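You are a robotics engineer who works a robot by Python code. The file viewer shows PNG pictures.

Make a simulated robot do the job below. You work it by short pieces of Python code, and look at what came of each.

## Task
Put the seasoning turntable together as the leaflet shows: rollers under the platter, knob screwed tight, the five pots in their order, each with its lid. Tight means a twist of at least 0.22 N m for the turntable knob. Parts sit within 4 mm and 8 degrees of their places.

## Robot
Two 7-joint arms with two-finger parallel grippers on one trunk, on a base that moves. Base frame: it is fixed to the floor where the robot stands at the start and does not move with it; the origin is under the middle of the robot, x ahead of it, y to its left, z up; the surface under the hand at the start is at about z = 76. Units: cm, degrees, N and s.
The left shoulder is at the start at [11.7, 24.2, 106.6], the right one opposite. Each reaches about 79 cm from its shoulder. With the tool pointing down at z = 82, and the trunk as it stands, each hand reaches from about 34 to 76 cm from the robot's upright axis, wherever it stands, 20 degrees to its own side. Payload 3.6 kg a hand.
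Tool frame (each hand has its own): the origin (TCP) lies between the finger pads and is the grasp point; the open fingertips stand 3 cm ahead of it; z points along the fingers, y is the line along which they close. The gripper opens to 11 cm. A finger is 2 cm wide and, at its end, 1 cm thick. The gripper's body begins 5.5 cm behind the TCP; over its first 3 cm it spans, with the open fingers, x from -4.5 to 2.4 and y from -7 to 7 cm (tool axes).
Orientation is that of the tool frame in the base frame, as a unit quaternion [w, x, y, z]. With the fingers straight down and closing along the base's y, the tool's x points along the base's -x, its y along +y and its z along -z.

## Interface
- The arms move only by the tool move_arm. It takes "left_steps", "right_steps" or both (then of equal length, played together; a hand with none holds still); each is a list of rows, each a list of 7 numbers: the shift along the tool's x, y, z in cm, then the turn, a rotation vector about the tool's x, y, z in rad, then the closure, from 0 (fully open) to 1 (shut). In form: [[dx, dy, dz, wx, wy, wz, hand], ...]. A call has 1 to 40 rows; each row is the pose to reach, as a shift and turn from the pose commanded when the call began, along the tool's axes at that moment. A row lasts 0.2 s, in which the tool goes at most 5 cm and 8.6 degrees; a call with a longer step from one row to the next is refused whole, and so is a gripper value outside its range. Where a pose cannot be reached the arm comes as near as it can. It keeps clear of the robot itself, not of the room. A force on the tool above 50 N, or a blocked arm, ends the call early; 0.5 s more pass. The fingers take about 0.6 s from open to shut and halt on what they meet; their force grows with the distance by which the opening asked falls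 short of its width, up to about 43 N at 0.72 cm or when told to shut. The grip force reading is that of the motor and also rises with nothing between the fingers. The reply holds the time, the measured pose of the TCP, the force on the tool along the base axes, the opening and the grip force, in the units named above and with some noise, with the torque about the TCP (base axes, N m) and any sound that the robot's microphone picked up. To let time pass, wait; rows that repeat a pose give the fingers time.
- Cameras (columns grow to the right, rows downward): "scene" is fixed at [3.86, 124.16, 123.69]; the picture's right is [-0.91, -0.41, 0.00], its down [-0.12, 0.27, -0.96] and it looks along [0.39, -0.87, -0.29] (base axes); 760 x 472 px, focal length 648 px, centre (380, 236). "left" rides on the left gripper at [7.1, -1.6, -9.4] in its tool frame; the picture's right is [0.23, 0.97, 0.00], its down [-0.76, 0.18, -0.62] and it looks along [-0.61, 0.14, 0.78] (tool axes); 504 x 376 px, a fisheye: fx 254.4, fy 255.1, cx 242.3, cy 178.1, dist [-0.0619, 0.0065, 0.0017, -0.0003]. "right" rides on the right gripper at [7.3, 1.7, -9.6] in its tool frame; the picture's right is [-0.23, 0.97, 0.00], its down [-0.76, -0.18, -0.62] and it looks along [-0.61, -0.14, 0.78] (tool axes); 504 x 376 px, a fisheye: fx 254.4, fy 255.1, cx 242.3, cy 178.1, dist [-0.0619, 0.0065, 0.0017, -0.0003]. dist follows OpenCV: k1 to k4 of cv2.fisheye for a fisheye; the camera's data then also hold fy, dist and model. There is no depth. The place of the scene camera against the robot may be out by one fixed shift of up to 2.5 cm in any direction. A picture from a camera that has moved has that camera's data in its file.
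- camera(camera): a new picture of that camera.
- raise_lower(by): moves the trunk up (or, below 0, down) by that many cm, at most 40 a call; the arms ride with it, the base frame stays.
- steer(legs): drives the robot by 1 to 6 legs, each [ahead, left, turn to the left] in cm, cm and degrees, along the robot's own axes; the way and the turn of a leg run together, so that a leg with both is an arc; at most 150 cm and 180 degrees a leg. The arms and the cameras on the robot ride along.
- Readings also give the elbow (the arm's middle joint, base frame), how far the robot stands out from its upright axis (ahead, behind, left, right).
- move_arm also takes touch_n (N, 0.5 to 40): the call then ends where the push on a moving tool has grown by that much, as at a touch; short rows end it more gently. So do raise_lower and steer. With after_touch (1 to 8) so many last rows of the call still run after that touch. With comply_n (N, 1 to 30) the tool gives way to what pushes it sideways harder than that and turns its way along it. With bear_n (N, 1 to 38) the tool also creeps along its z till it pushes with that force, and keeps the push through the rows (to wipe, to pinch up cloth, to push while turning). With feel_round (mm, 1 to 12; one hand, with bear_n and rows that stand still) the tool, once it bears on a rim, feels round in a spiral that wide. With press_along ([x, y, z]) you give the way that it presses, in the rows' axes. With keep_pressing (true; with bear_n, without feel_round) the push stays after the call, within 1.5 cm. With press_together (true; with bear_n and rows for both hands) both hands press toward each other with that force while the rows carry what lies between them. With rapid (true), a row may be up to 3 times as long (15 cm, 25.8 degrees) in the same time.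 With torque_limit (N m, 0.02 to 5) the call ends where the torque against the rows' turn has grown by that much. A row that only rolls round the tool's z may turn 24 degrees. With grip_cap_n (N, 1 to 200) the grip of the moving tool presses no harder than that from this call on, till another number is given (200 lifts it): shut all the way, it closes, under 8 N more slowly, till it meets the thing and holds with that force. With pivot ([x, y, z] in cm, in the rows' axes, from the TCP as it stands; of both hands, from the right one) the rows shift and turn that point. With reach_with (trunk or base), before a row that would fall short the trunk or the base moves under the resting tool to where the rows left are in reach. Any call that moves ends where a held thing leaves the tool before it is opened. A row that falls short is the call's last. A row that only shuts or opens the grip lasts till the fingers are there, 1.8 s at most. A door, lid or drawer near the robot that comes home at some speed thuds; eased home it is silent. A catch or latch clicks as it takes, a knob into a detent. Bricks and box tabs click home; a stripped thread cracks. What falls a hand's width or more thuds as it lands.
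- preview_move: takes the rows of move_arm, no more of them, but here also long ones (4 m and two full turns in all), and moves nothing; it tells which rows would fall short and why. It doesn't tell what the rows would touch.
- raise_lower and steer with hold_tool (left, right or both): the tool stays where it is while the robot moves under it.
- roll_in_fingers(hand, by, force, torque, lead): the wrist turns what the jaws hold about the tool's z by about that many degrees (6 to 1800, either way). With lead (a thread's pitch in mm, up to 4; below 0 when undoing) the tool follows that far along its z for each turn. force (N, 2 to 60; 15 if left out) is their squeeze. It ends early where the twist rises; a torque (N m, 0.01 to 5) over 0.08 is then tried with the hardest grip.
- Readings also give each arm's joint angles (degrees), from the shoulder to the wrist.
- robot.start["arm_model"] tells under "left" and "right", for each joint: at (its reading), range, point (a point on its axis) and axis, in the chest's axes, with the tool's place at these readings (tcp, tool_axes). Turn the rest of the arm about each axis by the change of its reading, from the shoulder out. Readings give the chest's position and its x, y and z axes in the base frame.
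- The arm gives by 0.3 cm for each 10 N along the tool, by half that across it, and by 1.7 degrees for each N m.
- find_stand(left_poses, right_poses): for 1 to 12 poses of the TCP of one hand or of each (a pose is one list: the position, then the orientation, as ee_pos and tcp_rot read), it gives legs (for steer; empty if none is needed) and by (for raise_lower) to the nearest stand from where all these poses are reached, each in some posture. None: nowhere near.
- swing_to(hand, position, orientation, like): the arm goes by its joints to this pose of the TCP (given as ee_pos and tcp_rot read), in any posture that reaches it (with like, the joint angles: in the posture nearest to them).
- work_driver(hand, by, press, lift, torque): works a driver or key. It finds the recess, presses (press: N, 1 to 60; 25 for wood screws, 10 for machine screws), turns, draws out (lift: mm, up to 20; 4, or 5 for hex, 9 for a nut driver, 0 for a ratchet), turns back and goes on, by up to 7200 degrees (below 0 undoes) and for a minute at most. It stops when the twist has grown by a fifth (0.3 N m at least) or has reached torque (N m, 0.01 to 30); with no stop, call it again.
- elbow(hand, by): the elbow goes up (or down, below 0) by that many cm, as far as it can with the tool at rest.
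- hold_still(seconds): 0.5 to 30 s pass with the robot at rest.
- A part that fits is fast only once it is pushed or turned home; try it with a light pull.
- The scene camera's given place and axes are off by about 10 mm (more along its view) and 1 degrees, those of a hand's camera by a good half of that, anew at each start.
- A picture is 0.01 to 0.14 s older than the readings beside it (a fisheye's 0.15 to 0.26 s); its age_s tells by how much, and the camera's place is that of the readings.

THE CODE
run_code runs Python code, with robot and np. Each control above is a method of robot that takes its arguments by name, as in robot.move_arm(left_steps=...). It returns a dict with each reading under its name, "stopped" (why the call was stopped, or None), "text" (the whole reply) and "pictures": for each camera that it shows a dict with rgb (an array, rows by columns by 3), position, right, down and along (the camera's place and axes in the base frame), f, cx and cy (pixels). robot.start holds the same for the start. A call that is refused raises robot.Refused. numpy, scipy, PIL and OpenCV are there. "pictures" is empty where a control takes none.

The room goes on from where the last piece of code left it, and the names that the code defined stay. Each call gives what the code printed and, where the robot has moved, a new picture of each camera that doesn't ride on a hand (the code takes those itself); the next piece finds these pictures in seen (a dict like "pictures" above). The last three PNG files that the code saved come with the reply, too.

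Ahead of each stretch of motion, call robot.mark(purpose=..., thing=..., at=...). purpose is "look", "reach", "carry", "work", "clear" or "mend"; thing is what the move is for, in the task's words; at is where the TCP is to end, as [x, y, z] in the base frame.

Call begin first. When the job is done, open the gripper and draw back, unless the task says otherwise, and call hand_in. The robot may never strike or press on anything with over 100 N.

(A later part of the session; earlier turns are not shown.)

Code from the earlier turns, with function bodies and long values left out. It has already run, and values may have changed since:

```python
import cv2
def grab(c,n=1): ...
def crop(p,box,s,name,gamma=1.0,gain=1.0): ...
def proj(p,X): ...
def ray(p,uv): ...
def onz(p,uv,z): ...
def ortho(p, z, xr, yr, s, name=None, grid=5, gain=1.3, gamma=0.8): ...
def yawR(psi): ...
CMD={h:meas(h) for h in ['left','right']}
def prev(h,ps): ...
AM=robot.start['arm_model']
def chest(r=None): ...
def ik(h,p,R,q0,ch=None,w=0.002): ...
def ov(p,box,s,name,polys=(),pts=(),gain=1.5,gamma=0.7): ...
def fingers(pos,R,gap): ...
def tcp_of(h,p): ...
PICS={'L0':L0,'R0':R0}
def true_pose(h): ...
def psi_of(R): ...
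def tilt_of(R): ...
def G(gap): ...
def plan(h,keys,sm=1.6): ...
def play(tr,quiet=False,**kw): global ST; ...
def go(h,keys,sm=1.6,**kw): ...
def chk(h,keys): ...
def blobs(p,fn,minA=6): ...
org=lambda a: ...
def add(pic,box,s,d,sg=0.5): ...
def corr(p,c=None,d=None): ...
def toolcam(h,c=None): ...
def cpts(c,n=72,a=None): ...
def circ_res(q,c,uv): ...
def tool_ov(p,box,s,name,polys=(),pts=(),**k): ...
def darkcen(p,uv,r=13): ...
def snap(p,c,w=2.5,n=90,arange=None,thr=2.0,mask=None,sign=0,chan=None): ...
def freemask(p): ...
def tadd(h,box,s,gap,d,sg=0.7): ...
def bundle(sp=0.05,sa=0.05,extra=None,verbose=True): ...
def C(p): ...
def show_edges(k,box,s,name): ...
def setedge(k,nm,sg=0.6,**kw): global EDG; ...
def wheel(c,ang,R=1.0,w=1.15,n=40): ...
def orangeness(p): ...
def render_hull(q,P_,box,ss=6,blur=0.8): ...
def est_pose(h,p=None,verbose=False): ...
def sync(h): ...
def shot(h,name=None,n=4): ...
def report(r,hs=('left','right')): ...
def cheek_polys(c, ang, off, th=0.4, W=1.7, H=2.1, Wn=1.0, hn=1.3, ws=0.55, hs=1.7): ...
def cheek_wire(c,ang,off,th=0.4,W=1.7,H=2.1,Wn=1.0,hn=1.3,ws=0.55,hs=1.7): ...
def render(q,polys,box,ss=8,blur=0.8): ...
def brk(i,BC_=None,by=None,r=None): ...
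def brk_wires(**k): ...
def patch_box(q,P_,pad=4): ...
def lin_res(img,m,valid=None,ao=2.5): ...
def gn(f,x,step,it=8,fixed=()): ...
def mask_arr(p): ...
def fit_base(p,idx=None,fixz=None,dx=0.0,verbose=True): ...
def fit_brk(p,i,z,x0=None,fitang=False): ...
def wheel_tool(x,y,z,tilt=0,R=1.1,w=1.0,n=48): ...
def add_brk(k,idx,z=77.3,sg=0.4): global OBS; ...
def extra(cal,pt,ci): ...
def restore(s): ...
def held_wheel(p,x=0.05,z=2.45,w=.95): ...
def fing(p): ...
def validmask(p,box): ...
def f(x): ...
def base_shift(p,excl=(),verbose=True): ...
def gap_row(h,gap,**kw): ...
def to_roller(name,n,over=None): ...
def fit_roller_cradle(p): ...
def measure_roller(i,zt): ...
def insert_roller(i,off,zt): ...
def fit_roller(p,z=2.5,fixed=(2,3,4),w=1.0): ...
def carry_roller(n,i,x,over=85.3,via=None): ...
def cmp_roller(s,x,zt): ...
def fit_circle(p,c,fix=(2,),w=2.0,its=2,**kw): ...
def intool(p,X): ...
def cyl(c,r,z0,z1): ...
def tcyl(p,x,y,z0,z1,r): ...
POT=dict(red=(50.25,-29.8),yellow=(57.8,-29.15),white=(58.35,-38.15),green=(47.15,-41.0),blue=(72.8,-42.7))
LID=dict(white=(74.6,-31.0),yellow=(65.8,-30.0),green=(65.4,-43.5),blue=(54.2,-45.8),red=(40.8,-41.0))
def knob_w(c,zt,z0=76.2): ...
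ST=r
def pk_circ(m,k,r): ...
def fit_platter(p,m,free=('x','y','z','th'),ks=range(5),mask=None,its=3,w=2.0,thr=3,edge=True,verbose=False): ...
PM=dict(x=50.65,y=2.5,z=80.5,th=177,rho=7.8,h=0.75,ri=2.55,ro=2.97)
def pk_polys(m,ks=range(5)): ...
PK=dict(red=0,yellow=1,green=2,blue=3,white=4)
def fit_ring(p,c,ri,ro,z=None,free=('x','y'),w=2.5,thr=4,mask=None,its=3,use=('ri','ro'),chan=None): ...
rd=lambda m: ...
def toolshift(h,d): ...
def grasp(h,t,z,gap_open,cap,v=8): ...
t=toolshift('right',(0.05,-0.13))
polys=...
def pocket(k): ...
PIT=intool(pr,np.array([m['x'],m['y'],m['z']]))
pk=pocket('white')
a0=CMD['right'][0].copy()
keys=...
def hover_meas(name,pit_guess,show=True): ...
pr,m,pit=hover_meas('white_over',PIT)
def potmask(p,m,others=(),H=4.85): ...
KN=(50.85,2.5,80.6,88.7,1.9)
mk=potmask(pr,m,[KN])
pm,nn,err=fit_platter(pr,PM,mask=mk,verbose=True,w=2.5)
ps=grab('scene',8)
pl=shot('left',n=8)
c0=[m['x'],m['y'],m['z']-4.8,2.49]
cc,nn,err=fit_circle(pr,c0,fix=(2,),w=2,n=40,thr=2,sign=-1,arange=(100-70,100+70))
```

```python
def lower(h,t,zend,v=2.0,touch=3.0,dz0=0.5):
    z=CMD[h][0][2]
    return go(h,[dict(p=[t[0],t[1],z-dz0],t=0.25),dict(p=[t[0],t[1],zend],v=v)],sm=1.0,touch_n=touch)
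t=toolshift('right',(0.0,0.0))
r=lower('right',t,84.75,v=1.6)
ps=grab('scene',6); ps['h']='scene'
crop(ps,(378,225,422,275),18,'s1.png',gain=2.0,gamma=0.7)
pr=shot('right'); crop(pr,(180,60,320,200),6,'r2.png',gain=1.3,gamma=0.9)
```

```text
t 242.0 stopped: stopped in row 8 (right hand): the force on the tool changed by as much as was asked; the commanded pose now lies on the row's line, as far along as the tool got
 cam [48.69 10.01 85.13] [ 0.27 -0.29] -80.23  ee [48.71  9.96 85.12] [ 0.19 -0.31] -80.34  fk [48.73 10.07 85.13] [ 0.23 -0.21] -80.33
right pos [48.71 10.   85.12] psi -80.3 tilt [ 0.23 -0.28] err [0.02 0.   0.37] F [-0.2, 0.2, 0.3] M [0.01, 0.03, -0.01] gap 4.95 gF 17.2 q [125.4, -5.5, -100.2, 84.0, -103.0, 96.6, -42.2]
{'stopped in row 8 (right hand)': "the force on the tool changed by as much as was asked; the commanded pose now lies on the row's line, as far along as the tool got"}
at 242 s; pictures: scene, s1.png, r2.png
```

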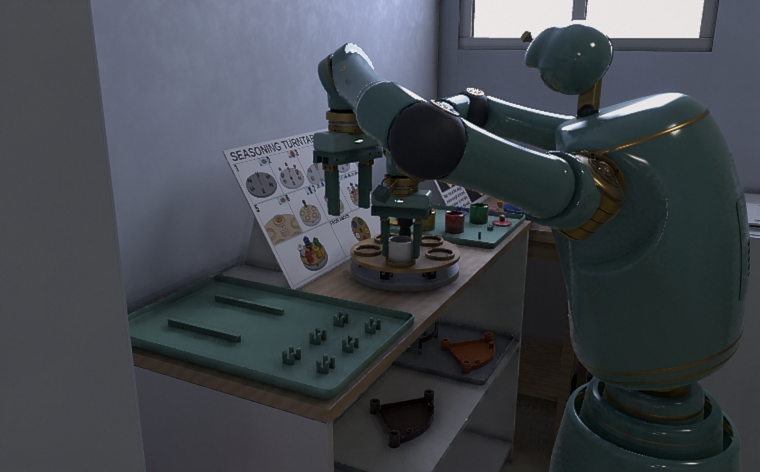

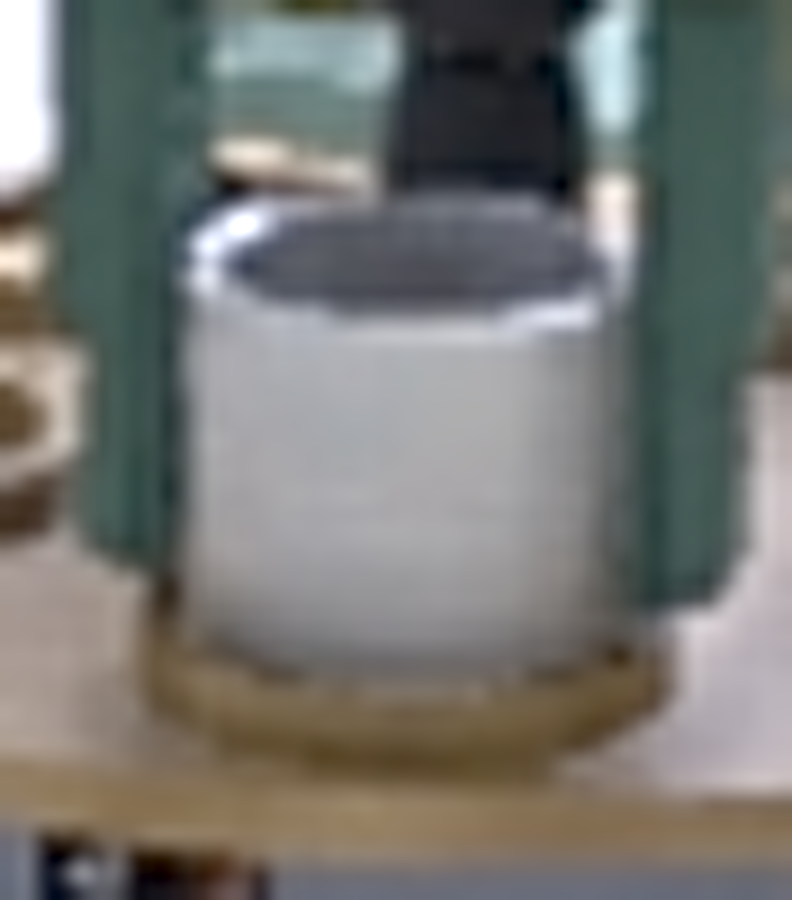

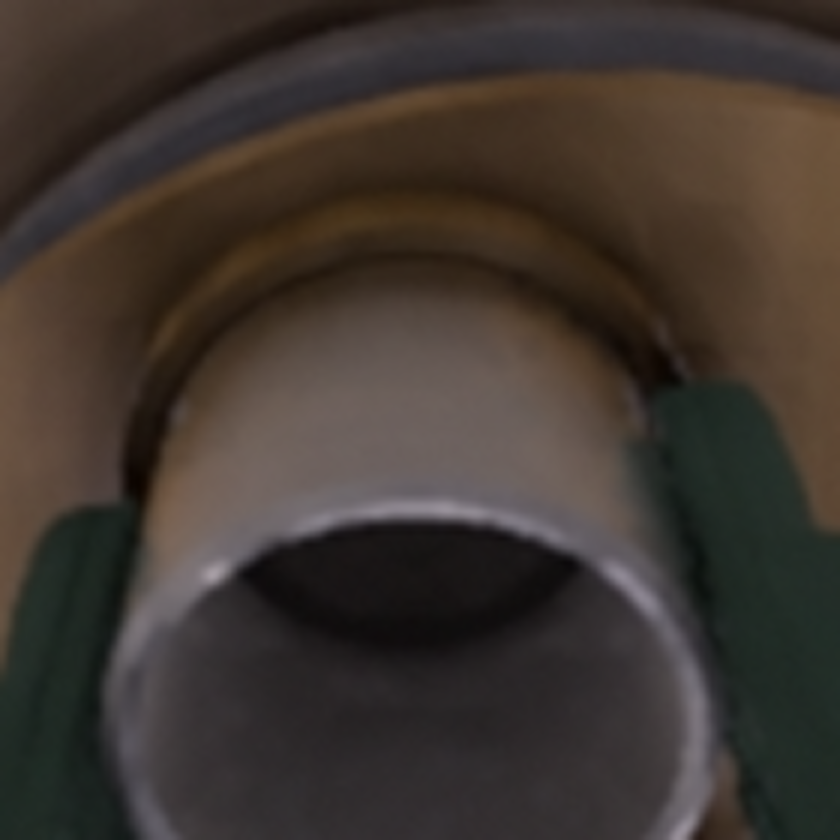

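```python
print(list(PICS.keys()))
ortho(C(PICS['white_hover']),76.0,(55,100),(-60,-15),16,'o1.png',gain=1.5)
crop(PICS['white_hover'],(380,0,504,330),3,'r1.png',gain=1.6,gamma=0.8)
crop(ps,(100,20,480,330),3,'s1.png',gain=1.6,gamma=0.8)
```

```text
['L0', 'R0', 'L1', 'R1', 'L2', 'S0', 'L3', 'L4', 'L5', 'L6', 'L7', 'R2', 'L8', 'R3', 'L9', 'L10', 'L11', 'R5', 'L12', 'R6', 'R7', 'R8', 'S5', 'R9', 'R10', 'L13', 'S7', 'L14', 'L15', 'S8', 'L16', 'S9', 'L17', 'R11', 'L18', 'S11', 'R12', 'L19', 'S12', 'R13', 'L20', 'R14', 'R15', 'S15', 'R16', 'R17', 'L21', 'knobdone', 'white_hover', 'white_held', 'white_over']
at 242 s; pictures: o1.png, r1.png, s1.png
```

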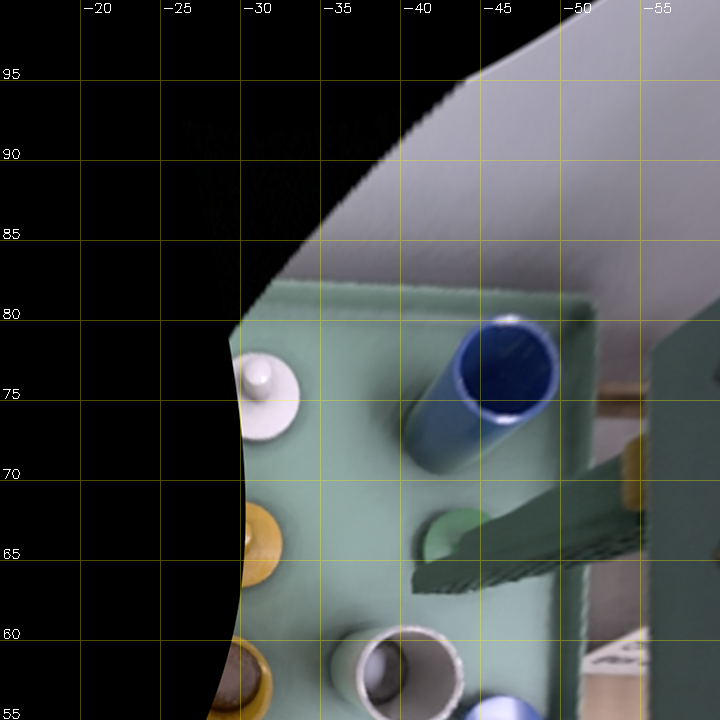

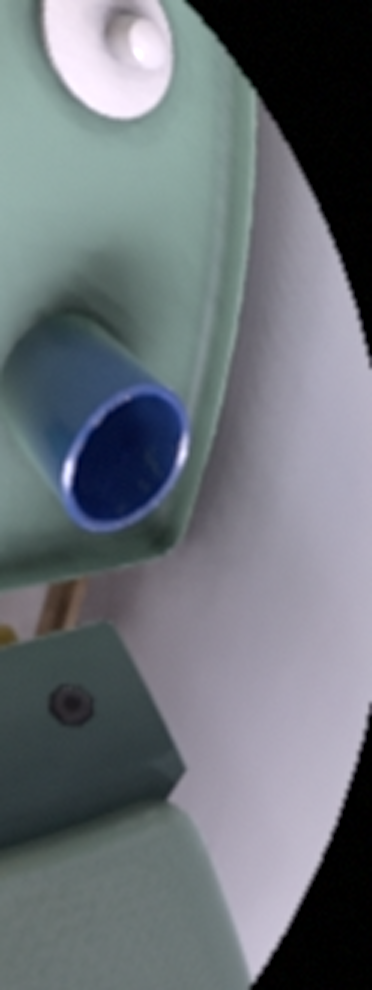

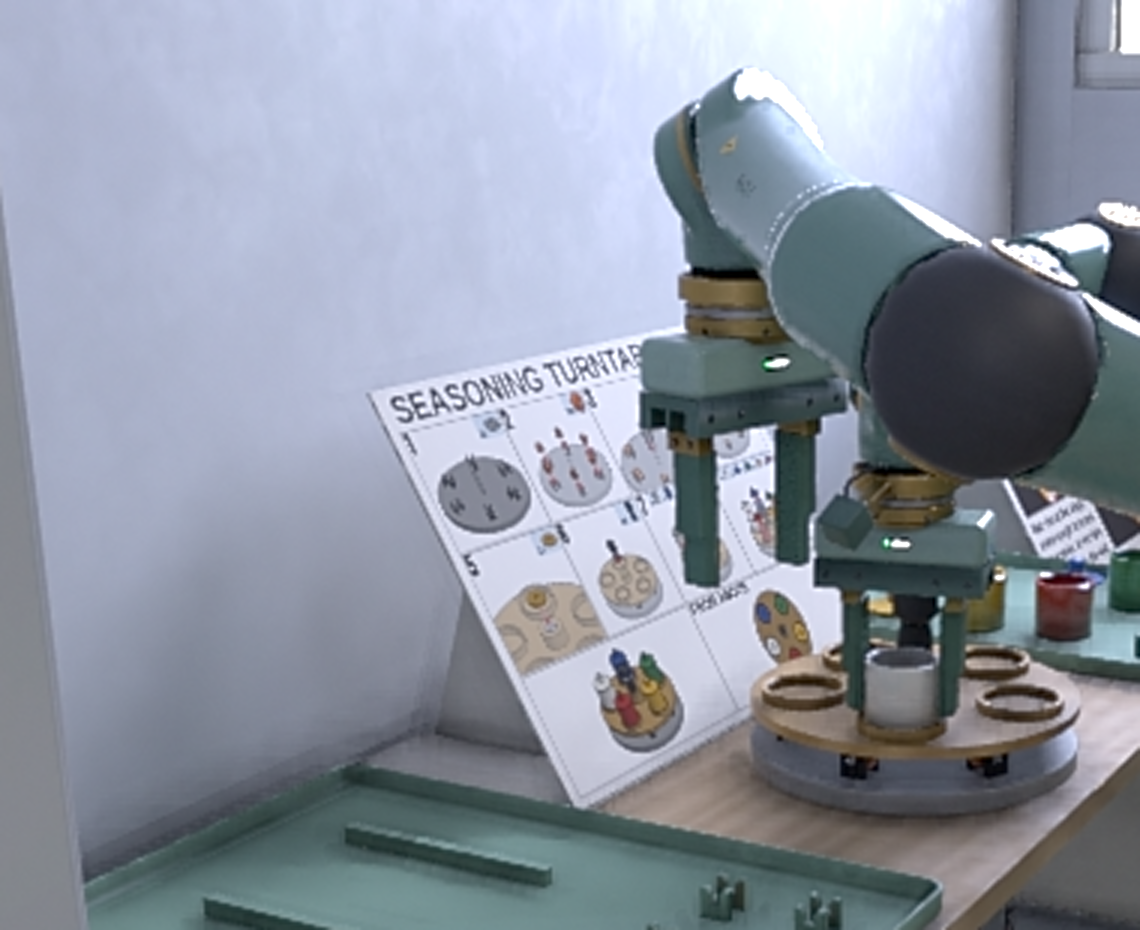

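```python
cs=C(ps)
for u in [(430,735),(330,765),(380,750),(435,722),(330,752),(90,868),(355,765)]:
    uu=np.array(u)/3+[100,20]-.33
    print(u,onz(cs,uu,76.0),onz(cs,uu,77.9))
cw=C(PICS['white_hover'])
for u in [(255,120),(250,250),(225,400),(180,545)]:
    uu=np.array(u)/3+[380,0]-.33
    print(u,onz(cw,uu,77.9))
ortho(cs,76.0,(55,100),(-10,70),10,'o1.png',gain=1.8)
for k in ('R0','R1','R2','R3','R5','R6','R7','R8','R9','R10','R11','R12','R13','R14','R15','R16','R17'):
    p=PICS[k]; print(k,p['position'],p['along'])
```

```text
(430, 735) [83.93 13.43 76.  ] [80.65 17.84 77.9 ]
(330, 765) [86.51 21.47 76.  ] [83.12 25.56 77.9 ]
(380, 750) [85.25 17.54 76.  ] [81.91 21.78 77.9 ]
(435, 722) [85.29 10.9  76.  ] [81.96 15.41 77.9 ]
(330, 752) [88.18 19.35 76.  ] [84.72 23.52 77.9 ]
(90, 868) [88.25 41.92 76.  ] [84.8  45.18 77.9 ]
(355, 765) [84.94 20.75 76.  ] [81.62 24.86 77.9 ]
(255, 120) [ 80.21 -32.91  77.9 ]
(250, 250) [ 80.18 -37.46  77.9 ]
(225, 400) [ 79.96 -43.24  77.9 ]
(180, 545) [ 79.44 -49.89  77.9 ]
R0 [ 34.29 -19.84 117.27] [ 0.61 -0.14 -0.78]
R1 [ 34.18 -19.92 111.33] [ 0.61 -0.14 -0.78]
R2 [ 34.26 -19.94 111.18] [ 0.6  -0.14 -0.78]
R3 [ 34.26 -19.95 111.18] [ 0.6  -0.14 -0.78]
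R5 [ 36.33 -22.05  97.31] [ 0.52 -0.34 -0.78]
R6 [ 36.37 -22.07  91.26] [ 0.52 -0.34 -0.78]
R7 [ 36.37 -22.14  91.24] [ 0.52 -0.34 -0.78]
R8 [44.55  6.65 99.83] [ 0.52 -0.34 -0.78]
R9 [44.61  6.57 92.52] [ 0.52 -0.34 -0.78]
R10 [ 41.35 -27.21  94.61] [ 0.07 -0.62 -0.78]
R11 [ 41.27 -27.29  89.73] [ 0.07 -0.62 -0.78]
R12 [44.5   6.64 96.9 ] [ 0.52 -0.34 -0.78]
R13 [44.61  6.49 96.4 ] [ 0.52 -0.34 -0.78]
R14 [44.54  6.52 95.2 ] [ 0.52 -0.34 -0.78]
R15 [ 46.54 -34.96  96.67] [ 0.51 -0.36 -0.78]
R16 [ 51.35 -27.85  91.71] [-0.05 -0.62 -0.78]
R17 [ 44.03   5.35 100.01] [ 0.57 -0.25 -0.78]
at 242 s; pictures: o1.png
```

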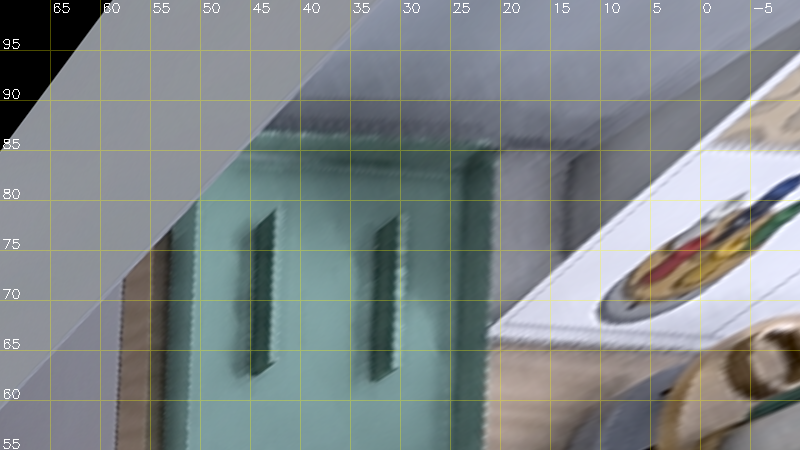

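```python
q=toolcam('right')
for u in [(830,418),(183,510),(885,515),(153,597),(878,538),(160,605)]:
    d=ray(q,np.array(u)/2-.25); tt=(2.4-q['position'][0])/d[0]; print(u,q['position']+d*tt)
bx,by=POT['blue']
for z in (80.65,85.8,90.3):
    print(z,chk('right',[dict(p=[48.7,10,93]),dict(p=[55,-15,93]),dict(p=[bx,by,z],psi=-93)])[1][-420:])
print(ST['chest position'],ST['chest axes'],robot.start['chest position'],robot.start['chest axes'])
```

```text
(830, 418) [ 2.4   5.22 -5.67]
(183, 510) [ 2.4  -5.16 -5.65]
(885, 515) [ 2.4   5.3  -7.43]
(153, 597) [ 2.4  -5.13 -7.46]
(878, 538) [ 2.4   5.05 -7.69]
(160, 605) [ 2.4  -4.89 -7.58]
80.65 right hand would fall short: row 18, 19 (row 18: the arm is stretched; short by 0.5 cm and 0.0 degrees; the last pose is in reach with the trunk moved by -5.0 cm; with reach_with the robot looks for a place from which the rows are in reach)
85.8 right hand would fall short: row 18, 19 (row 18: the arm is stretched; short by 0.7 cm and 0.0 degrees; the last pose is in reach with the trunk moved by -5.0 cm; with reach_with the robot looks for a place from which the rows are in reach)
90.3 right hand would fall short: row 18, 19 (row 18: the arm is stretched; short by 1.4 cm and 1.0 degrees; the last pose is in reach with the trunk moved by -10.0 cm; with reach_with the robot looks for a place from which the rows are in reach)
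[12.58, 0.13, 101.18] [[0.9386, 0.0, -0.3451], [0.0, 1.0, -0.0002], [0.3451, 0.0002, 0.9386]] [9.85, 0.06, 107.09] [[0.9626, 0.0, -0.2709], [0.0, 1.0, 0.0], [0.2709, 0.0, 0.9626]]
at 242 s; pictures: scene
```

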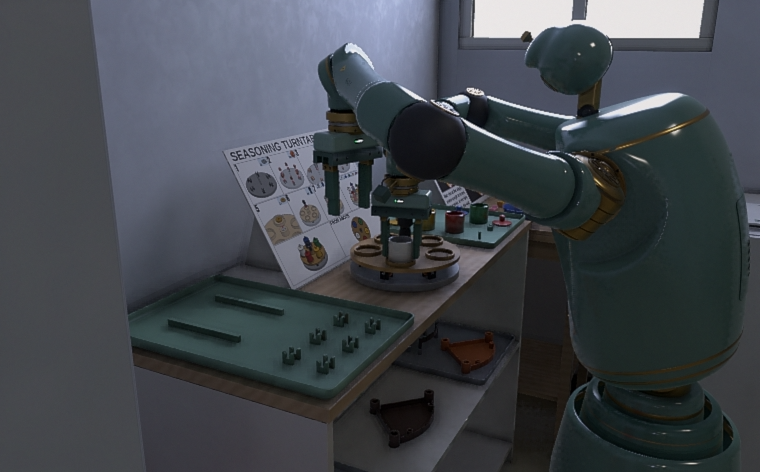

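```python
def chest_at(dz):
    # extrapolated from start (0) and now (-5.9)
    s=-dz+5.9
    x=9.85+0.49*s-0.0045*s*s; pit=np.radians(15.72+0.775*s-0.003*s*s)
    return np.array([x,0.13,107.09-s]),np.array([[np.cos(pit),0,np.sin(pit)],[0,1,0],[-np.sin(pit),0,np.cos(pit)]])
print(chest(),chest_at(0))
print(AM['right']['range'])
q0=np.array(ST['right_joint angles'])
for dz in (0,-5,-7):
    print('dz',dz)
    for nm,p,psi in [('blue',(72.8,-42.7,80.65),-93),('blueh',(72.8,-42.7,86),-93),('wlid',(74.6,-31,80.3),-93),('wlidh',(74.6,-31,85),-93),('redlid',(40.8,-41,80.3),-93),('redpk',(43,2.8,85),-170),('redpk',(43,2.8,92),-170),('wpk',(48.7,10,89),-90)]:
        qq,e=ik('right',np.array(p),yawR(psi),np.array([128,40,-110,70,-105,100,-90.]),ch=chest_at(dz)); print('  ',nm,np.round(qq),round(e,2))
```

```text
(array([ 12.58,   0.13, 101.18]), array([[ 0.94,  0.  ,  0.35],
       [ 0.  ,  1.  ,  0.  ],
       [-0.35, -0.  ,  0.94]])) (array([ 12.58,   0.13, 101.19]), array([[ 0.94,  0.  ,  0.35],
       [ 0.  ,  1.  ,  0.  ],
       [-0.35,  0.  ,  0.94]]))
[[-66.0, 170.0], [-23.0, 147.0], [-147.0, 147.0], [2.0, 144.0], [-164.0, 164.0], [-164.0, 164.0], [-172.0, 172.0]]
dz 0
   blue [ 111.   23. -110.   11. -103.  104. -132.] 0.75
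   blueh [ 117.   23. -112.   11. -105.  110. -135.] 0.86
   wlid [ 111.   12. -110.   12. -103.  104. -121.] 0.24
   wlidh [ 115.   12. -112.   12. -105.  110. -124.] 0.3
   redlid [ 127.   93. -108.  128. -127.  108.  -86.] 0.0
   redpk [ 107.    8.  -81.  110. -133.  123.   48.] 0.0
   redpk [ 121.    8.  -81.  107. -117.  120.   49.] 0.0
   wpk [ 127.   -5.  -95.   83. -105.  103.  -36.] 0.0
dz -5
   blue [ 124.   31. -114.   29. -104.  108. -125.] 0.0
   blueh [ 128.   26. -117.   19. -106.  117. -135.] 0.01
   wlid [ 124.   24. -112.   37. -104.  106. -109.] 0.0
   wlidh [ 128.   21. -114.   33. -104.  112. -115.] 0.0
   redlid [ 131.   96.  -98.  132. -127.  122.  -93.] 0.0
   redpk [ 117.    7.  -77.  111. -126.  126.   51.] 0.0
   redpk [ 135.    8.  -81.  106. -106.  118.   51.] 0.0
   wpk [ 137.   -5.  -92.   84. -101.  108.  -37.] 0.0
dz -7
   blue [ 129.   34. -115.   35. -105.  109. -124.] 0.0
   blueh [ 133.   29. -118.   26. -106.  118. -133.] 0.01
   wlid [ 129.   26. -112.   42. -104.  107. -108.] 0.0
   wlidh [ 133.   23. -114.   37. -104.  114. -114.] 0.0
   redlid [ 133.   97.  -93.  132. -127.  127.  -96.] 0.0
   redpk [ 122.    7.  -76.  111. -122.  126.   52.] 0.0
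   redpk [ 141.    9.  -81.  105. -101.  116.   51.] 0.0
   wpk [ 141.   -5.  -91.   84. -100.  110.  -37.] 0.0
at 242 s; pictures: none, as the robot has not moved
```

```python
def release_keys(h,gap,up,v=12):
    a=CMD[h][0].copy()
    return [dict(p=a,gap=gap,t=0.6),dict(p=a+[0,0,up],v=v)]
def release_and_go(h,gap,up,keys,thing,v=12,cur=None):
    a,R=CMD[h]; a=a.copy()
    robot.mark(purpose='clear',thing=thing,at=[float(a[0]),float(a[1]),float(a[2]+up)])
    play({h:[(a,R,G(gap))]},quiet=True)
    return a
a0=release_and_go('right',6.5,8,None,'white pot')
print(ST['right_finger_gap'],ST['time_s'])
robot.mark(purpose='reach',thing='blue pot',at=[bx,by,80.7])
keys=[dict(p=a0+[0,0,4.5],v=10),dict(p=a0+[0.3,-1.0,8.6],v=14),dict(p=[55,-14,94],v=24,psi=-87,gap=7),dict(p=[68,-38,93],psi=-93,v=24)]
print(chk('right',keys))
r=go('right',keys)
pr=shot('right','tray_hi')
r=robot.raise_lower(by=-6.5,hold_tool='left'); ST=r; sync('right'); report(r)
pr=shot('right','blue_pre')
polys=[]
for k,v in POT.items(): polys+=[cpts([v[0],v[1],81,2.5]),(cpts([v[0],v[1],76.2,2.5]),(255,0,255))]
for k,v in LID.items(): polys+=[(cpts([v[0],v[1],76.9,2.5]),(0,255,255)),(cpts([v[0],v[1],78.6,.6]),(0,255,255))]
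ov(C(pr),(0,0,504,280),2.5,'r1.png',polys,gain=1.2);
```

```text
6.48 242.6
(17, 'every row is in reach')
t 246.4 stopped: None
 cam [ 68.2  -38.27  93.05] [-0.21  0.37] -92.72  ee [ 68.2  -38.08  92.98] [-0.4   0.41] -92.67  fk [ 68.27 -38.    93.05] [-0.32  0.43] -92.72
right pos [ 68.22 -38.13  93.02] psi -92.7 tilt [-0.31  0.4 ] err [ 0.22 -0.13  0.02] F [-0.5, -1.0, -0.1] M [-0.02, -0.02, 0.01] gap 6.96 gF 0.0 q [133.8, 35.6, -119.0, 49.4, -102.4, 112.3, -114.7]
t 247.9 stopped: None
 cam [49.89 29.97 98.97] [-0.19 -0.08] -19.96  ee [49.82 30.02 98.94] [-0.34  0.06] -19.92  fk [49.67 29.98 98.93] [-0.28  0.01] -20.05
left pos [49.81 29.99 98.95] psi -20.0 tilt [-0.27 -0.01] err [-0.19 -0.01 -0.05] F [-0.5, 0.3, 0.2] M [-0.01, 0.04, 0.0] gap 5.78 gF 0.0 q [162.7, 57.0, -115.1, 107.6, 163.8, -124.5, 70.8]
 cam [ 68.23 -37.95  89.86] [-0.12  0.24] -92.59  ee [ 68.24 -37.95  89.73] [-0.16  0.17] -92.59  fk [ 68.13 -37.92  89.84] [-0.19  0.22] -92.64
right pos [ 68.21 -37.94  89.81] psi -92.6 tilt [-0.15  0.21] err [0. 0. 0.] F [0.4, 1.0, 0.5] M [0.01, 0.0, 0.0] gap 6.96 gF 0.0 q [137.5, 39.2, -118.3, 56.9, -103.4, 111.0, -110.3]
{'left hand out of reach, approached as far as the arm can': 'row 1'}
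at 248 s; pictures: scene, r1.png
```

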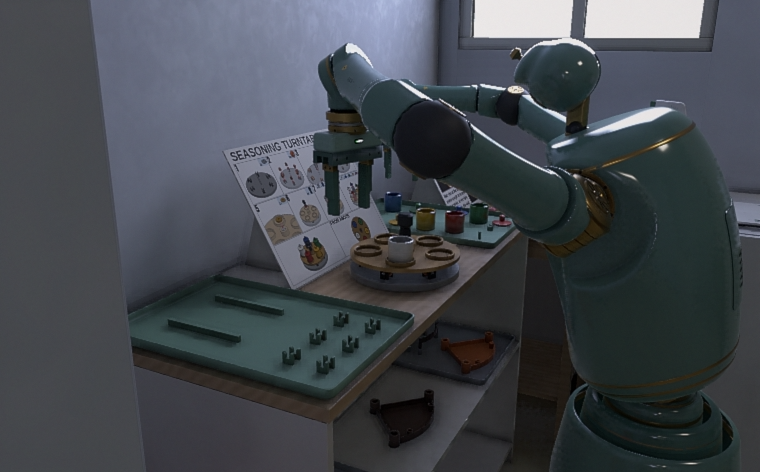

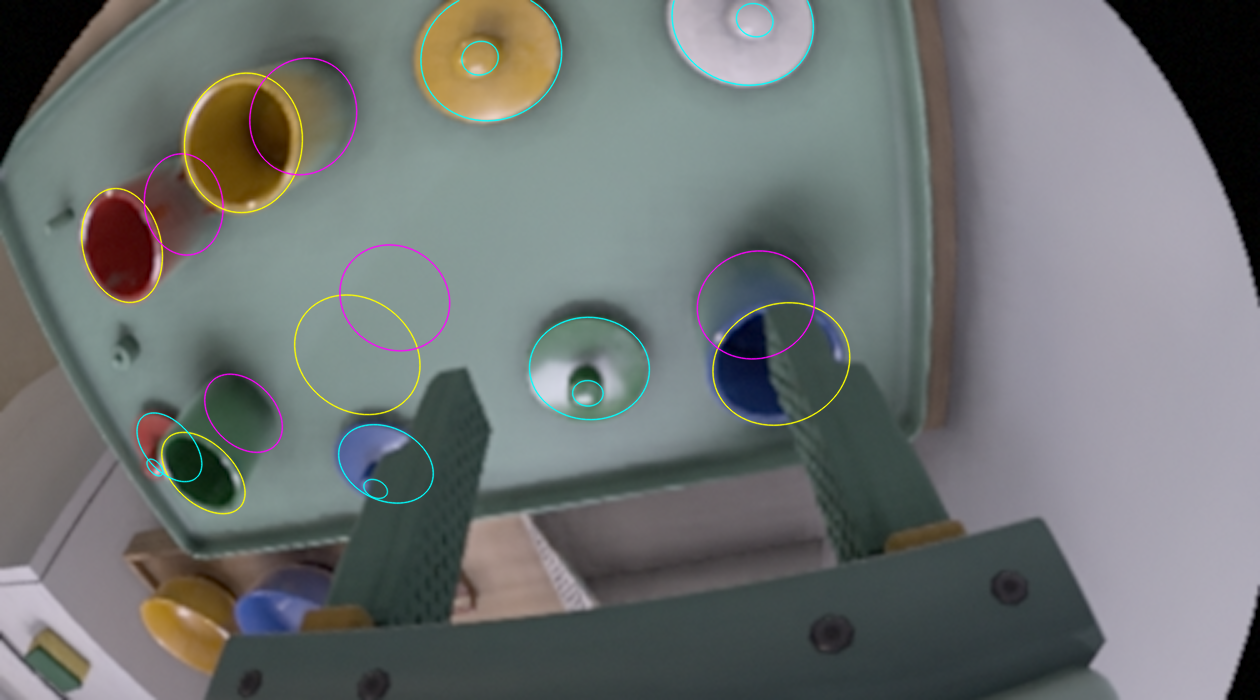

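```python
print(ST['chest position'],ST['trunk travel left (down, up)'])
bx,by=72.6,-42.6
for z in (80.65,85.5,88):
    print(z,chk('right',[dict(p=[bx,by,z],psi=-93)])[1][-420:])
    print(ik('right',np.array([bx,by,z]),yawR(-93),np.array(ST['right_joint angles'])))
for z in (80.3,85.5):
    print(z,chk('right',[dict(p=[74.6,-31,z],psi=-93)])[1][-420:])
```

```text
[13.8, 0.01, 98.33] [-9.6, 66.7]
80.65 every row is in reach
(array([ 119.69,   28.01, -116.24,   23.24,  -99.81,  105.44, -127.15]), np.float64(0.0051339810720238644))
85.5 every row is in reach
(array([ 122.68,   23.58, -118.69,   13.64, -101.85,  114.41, -136.32]), np.float64(0.034151042372516205))
88 right hand would fall short: row 4 (row 4: the arm is stretched; short by 0.3 cm and 0.0 degrees; the last pose is in reach with the trunk moved by -5.0 cm; with reach_with the robot looks for a place from which the rows are in reach)
(array([ 124.72,   22.51, -119.67,   11.47, -103.23,  117.9 , -139.24]), np.float64(0.2694690750818696))
80.3 every row is in reach
85.5 every row is in reach
at 248 s; pictures: scene
```

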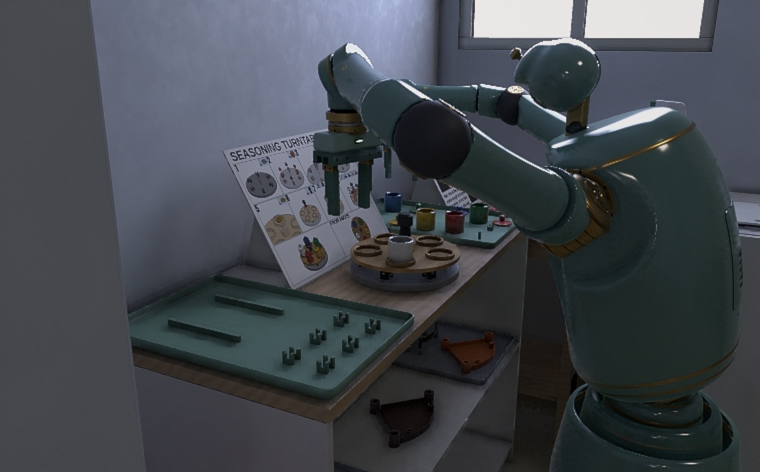

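```python
r=robot.raise_lower(by=-2.5); ST=r; sync('right'); sync('left'); report(r)
keys=[dict(p=[bx,by,85.6],psi=-93,v=12)]
print(chk('right',keys))
r=go('right',keys)
def pot_hover(name,c,z=81.05,w=3,**kw):
    pr=shot('right',name)
    m,nn,err=fit_ring(pr,[c[0],c[1],z],2.16,2.49,free=('x','y'),w=w,**kw); it=intool(pr,np.array([m['x'],m['y'],m['z']])); print(rd(m),nn,err,it)
    polys=[cpts([m['x'],m['y'],m['z'],m['ri']]),cpts([m['x'],m['y'],m['z'],m['ro']]),(cpts([m['x'],m['y'],76.2,m['ro']]),(255,0,255))]
    ov(C(pr),(170,50,330,200),6,'r2.png',polys,gain=1.3); crop(pr,(0,0,504,376),2,'r1.png',gain=1.3,gamma=0.8)
    return pr,m,it
pr,m,it=pot_hover('blue_hover',(bx,by),use=('ri',))
```

```text
t 248.9 stopped: None
 cam [49.95 29.95 96.25] [-0.18 -0.12] -19.90  ee [50.02 29.99 96.11] [-0.11  0.02] -19.81  fk [49.92 29.94 96.11] [-0.19  0.01] -19.97
left pos [49.97 29.96 96.16] psi -19.9 tilt [-0.16 -0.04] err [0. 0. 0.] F [0.2, 0.5, 0.0] M [-0.01, 0.01, -0.02] gap 5.78 gF 0.0 q [170.7, 57.2, -120.6, 110.0, 164.2, -121.6, 69.0]
 cam [ 68.41 -37.92  87.25] [-0.08  0.18] -92.56  ee [ 68.35 -38.03  87.33] [0.01 0.32] -92.59  fk [ 68.31 -38.01  87.26] [-0.04  0.22] -92.53
right pos [ 68.37 -37.98  87.28] psi -92.6 tilt [-0.04  0.24] err [0. 0. 0.] F [0.6, -0.8, 0.2] M [0.0, 0.0, 0.03] gap 6.96 gF 0.0 q [140.3, 42.5, -115.2, 62.2, -107.0, 112.7, -108.4]
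(5, 'every row is in reach')
t 250.4 stopped: None
 cam [ 72.37 -42.52  85.6 ] [-0.24  0.01] -93.20  ee [ 72.49 -42.51  85.6 ] [-0.32  0.01] -93.16  fk [ 72.37 -42.55  85.71] [-0.19  0.04] -93.11
right pos [ 72.41 -42.52  85.62] psi -93.2 tilt [-0.26  0.02] err [-0.19  0.08  0.02] F [0.6, 0.1, 0.3] M [-0.01, -0.01, 0.02] gap 6.96 gF 0.0 q [132.4, 31.9, -117.6, 32.1, -104.8, 114.5, -127.5]
{'x': 72.68, 'y': -42.63, 'z': 81.05, 'ri': 2.16, 'ro': 2.49} 51 0.31 [-0.09  0.29  4.57]
at 250 s; pictures: scene, r2.png, r1.png
```

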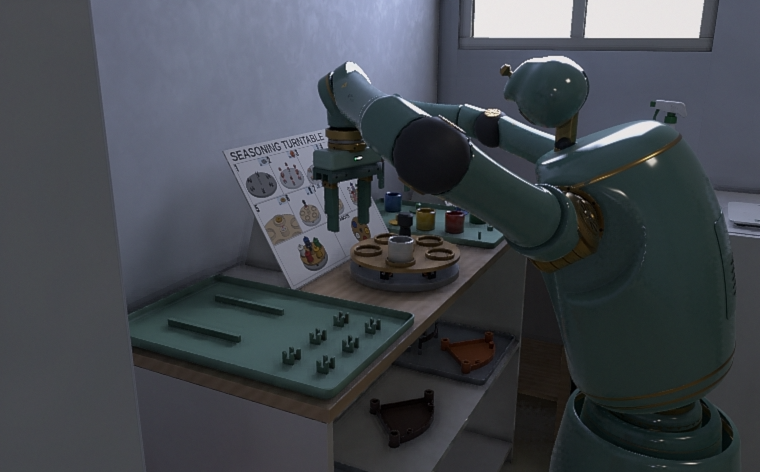

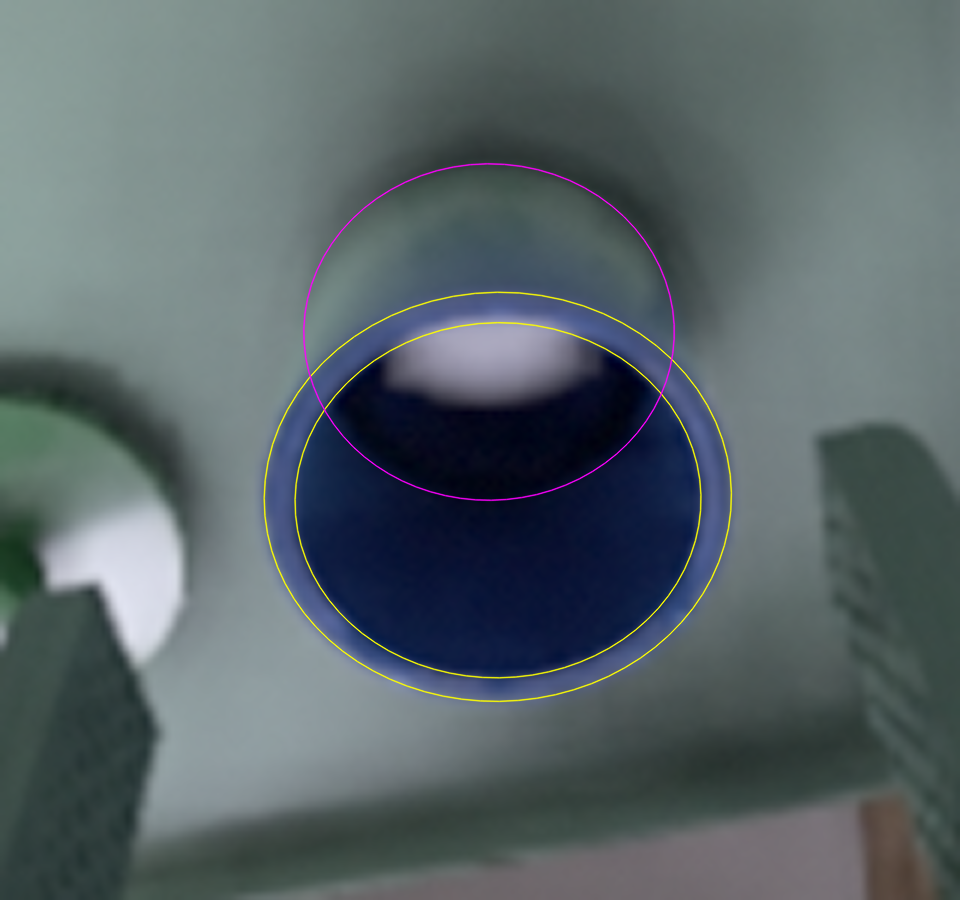

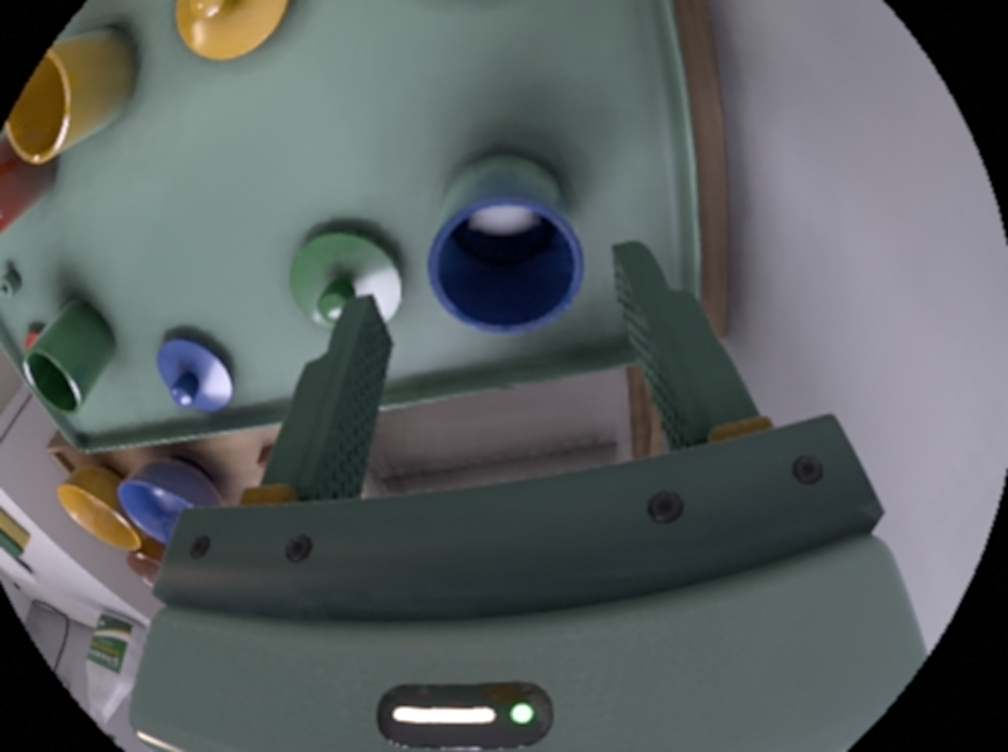

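```python
t=np.array([72.75,-42.66])
robot.mark(purpose='reach',thing='blue pot',at=[float(t[0]),float(t[1]),80.65])
r=grasp('right',t,80.65,6.4,20)
def pot_held(name,use=('ri','ro'),**kw):
    pr=shot('right',name); a,R=pr['tcp']
    m,nn,err=fit_ring(pr,a+R.apply([0,0,-0.42]),2.16,2.49,free=('x','y','z'),w=4,use=use,**kw); it=intool(pr,np.array([m['x'],m['y'],m['z']])); print(rd(m),nn,err,it)
    polys=[cpts([m['x'],m['y'],m['z'],m['ri']]),cpts([m['x'],m['y'],m['z'],m['ro']]),(cpts([m['x'],m['y'],m['z']-4.8,m['ro']]),(255,0,255))]
    ov(C(pr),(160,60,340,260),5,'r2.png',polys,gain=1.3);
    return pr,m,it
pr,m,PIT=pot_held('blue_held',use=('ri',))
```

```text
t 253.1 stopped: None
 cam [ 72.55 -42.76  80.58] [-0.24  0.09] -93.23  ee [ 72.51 -42.62  80.67] [-0.24  0.09] -93.16  fk [ 72.59 -42.66  80.74] [-0.11  0.09] -93.19
right pos [ 72.55 -42.68  80.65] psi -93.2 tilt [-0.21  0.09] err [-0.2  -0.02  0.  ] F [1.1, -0.7, 0.4] M [0.0, 0.0, 0.01] gap 4.93 gF 17.4 q [127.5, 34.2, -114.9, 36.0, -103.7, 107.3, -121.8]
{'x': 72.53, 'y': -42.58, 'z': 81.15, 'ri': 2.16, 'ro': 2.49} 39 0.11 [ 0.1  -0.03 -0.5 ]
at 253 s; pictures: scene, r2.png
```

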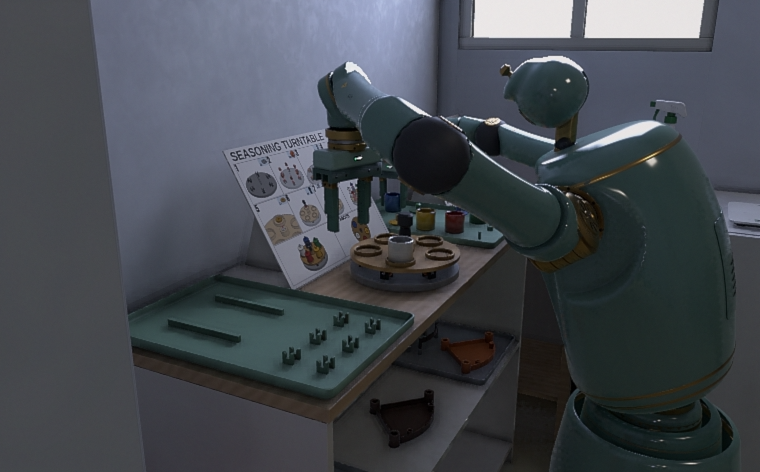

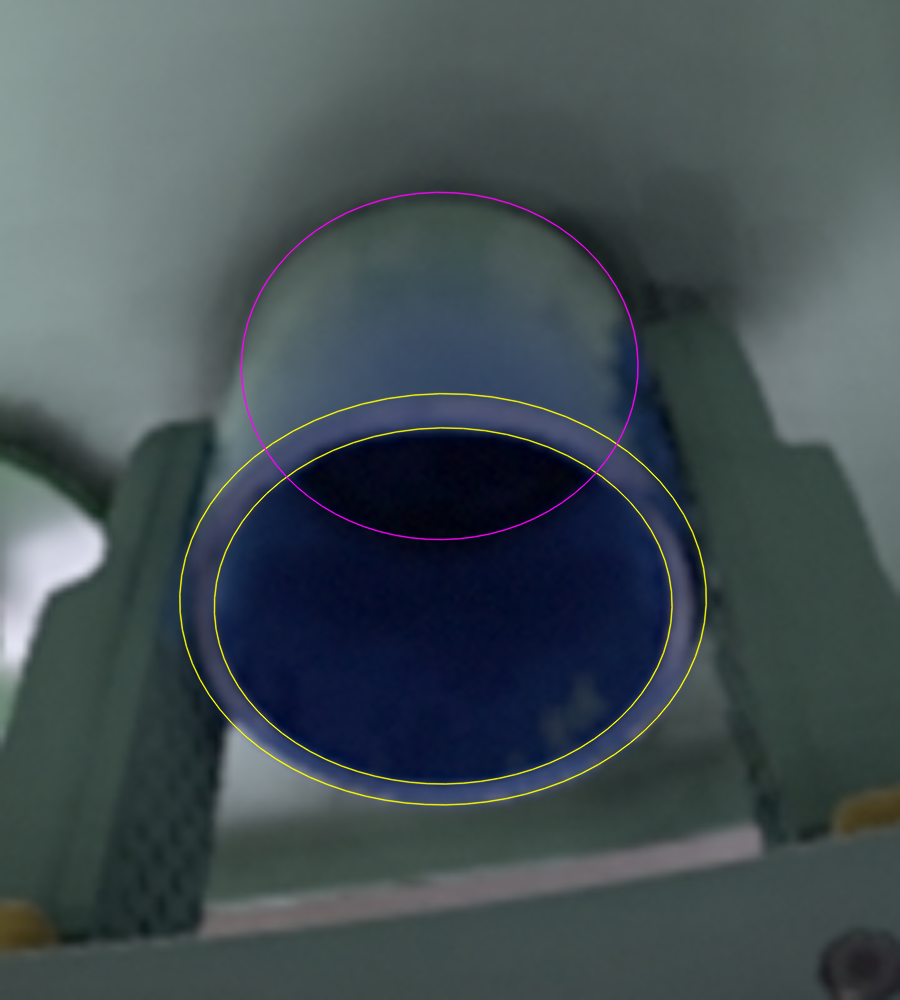

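```python
PM.update(x=50.75,y=2.46,th=176.9,z=80.58)
pk=pocket('blue'); a0=CMD['right'][0].copy(); print(pk)
keys=[dict(p=a0+[0,0,3.8],v=10),dict(p=[67,-34,88.3],v=20),dict(p=[60,-20,89.3],v=24,psi=-108),dict(p=[59.2,0,89.3],v=24,psi=-136),dict(p=[pk[0],pk[1],88.6],v=14,psi=-140),dict(p=[pk[0],pk[1],87.0],v=8)]
print(chk('right',keys))
robot.mark(purpose='carry',thing='blue pot',at=[float(pk[0]),float(pk[1]),85.1])
r=go('right',keys)
PLACED={'white':(48.71,10.0)}
def over_meas(k,pit,use=('ri',),sg_b=-1):
    pr=shot('right',k+'_over',n=6); a,R=pr['tcp']; psi=psi_of(R)
    m,nn,err=fit_ring(pr,a+R.apply(pit),2.16,2.49,free=('x','y','z'),w=2.0,use=use); print('rim in tool',intool(pr,np.array([m['x'],m['y'],m['z']])),nn,err)
    mk=potmask(pr,m,[KN]+[(v[0],v[1],80.6,85.5,2.55) for v in PLACED.values()])
    pm,nn,err=fit_platter(pr,PM,mask=mk,verbose=True,w=2.5); print(rd(pm),nn,err)
    print('pocket in tool (model)',intool(pr,np.array(pk_circ(pm,PK[k],0)[:3])))
    try:
        cc,nn,err=fit_circle(pr,pk_circ(pm,PK[k],2.57),fix=(2,3),w=1.6,n=90,thr=2,sign=1,mask=mk); print('pocket direct',intool(pr,cc[:3]),nn,err)
        cb,nn,err=fit_circle(pr,[m['x'],m['y'],a[2]-4.35,2.49],fix=(2,3),w=2,n=40,thr=2,sign=sg_b,arange=(180+psi-70,180+psi+70)); print('pot bottom',intool(pr,cb[:3]),nn,err)
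    except Exception as e: print(e); cb=[m['x'],m['y'],a[2]-4.35,2.49]
    ov(C(pr),(60,0,440,260),3,'r1.png',pk_polys(pm)+[(cpts([m['x'],m['y'],m['z'],2.49]),(255,0,255)),(cpts(cb),(255,0,255))],gain=1.2);
    crop(pr,(180,60,320,200),6,'r2.png',gain=1.5,gamma=0.8)
    ps=grab('scene',8); ps['h']='scene'; u=np.round(proj(C(ps),np.array([a[0],a[1],83.5]))).astype(int)
    crop(ps,(u[0]-22,u[1]-25,u[0]+22,u[1]+25),18,'s1.png',gain=2.0,gamma=0.7)
    return pr,ps,pm
pr,ps,pm=over_meas('blue',PIT)
```

```text
[57.3  6.7]
(18, 'every row is in reach')
t 257.2 stopped: None
 cam [57.52  6.76 87.08] [-0.09  0.06] -139.99  ee [57.35  6.78 86.96] [-0.19  0.18] -139.87  fk [57.39  6.74 87.14] [-0.01  0.23] -139.93
right pos [57.43  6.76 87.05] psi -139.9 tilt [-0.11  0.14] err [0.13 0.06 0.05] F [0.1, 0.0, -0.7] M [-0.01, 0.01, 0.02] gap 4.93 gF 17.0 q [133.5, -2.2, -94.3, 71.5, -106.7, 111.0, -2.9]
rim in tool [ 0.27  0.05 -0.67] 27 0.15
[(2, 'ri', 7), (3, 'ri', 6), (3, 'ro', 9), (-1, None, 49)]
{'x': 50.77, 'y': 2.43, 'z': 80.3, 'th': 177.31, 'rho': 7.8, 'h': 0.8, 'ri': 2.57, 'ro': 3.01} 71 0.49
pocket in tool (model) [-0.14 -0.03  5.95]
pocket direct [-0.17  0.01  5.95] 10 0.32
pot bottom [0.38 0.18 4.35] 12 0.34
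at 257 s; pictures: scene, r1.png, r2.png, s1.png
```

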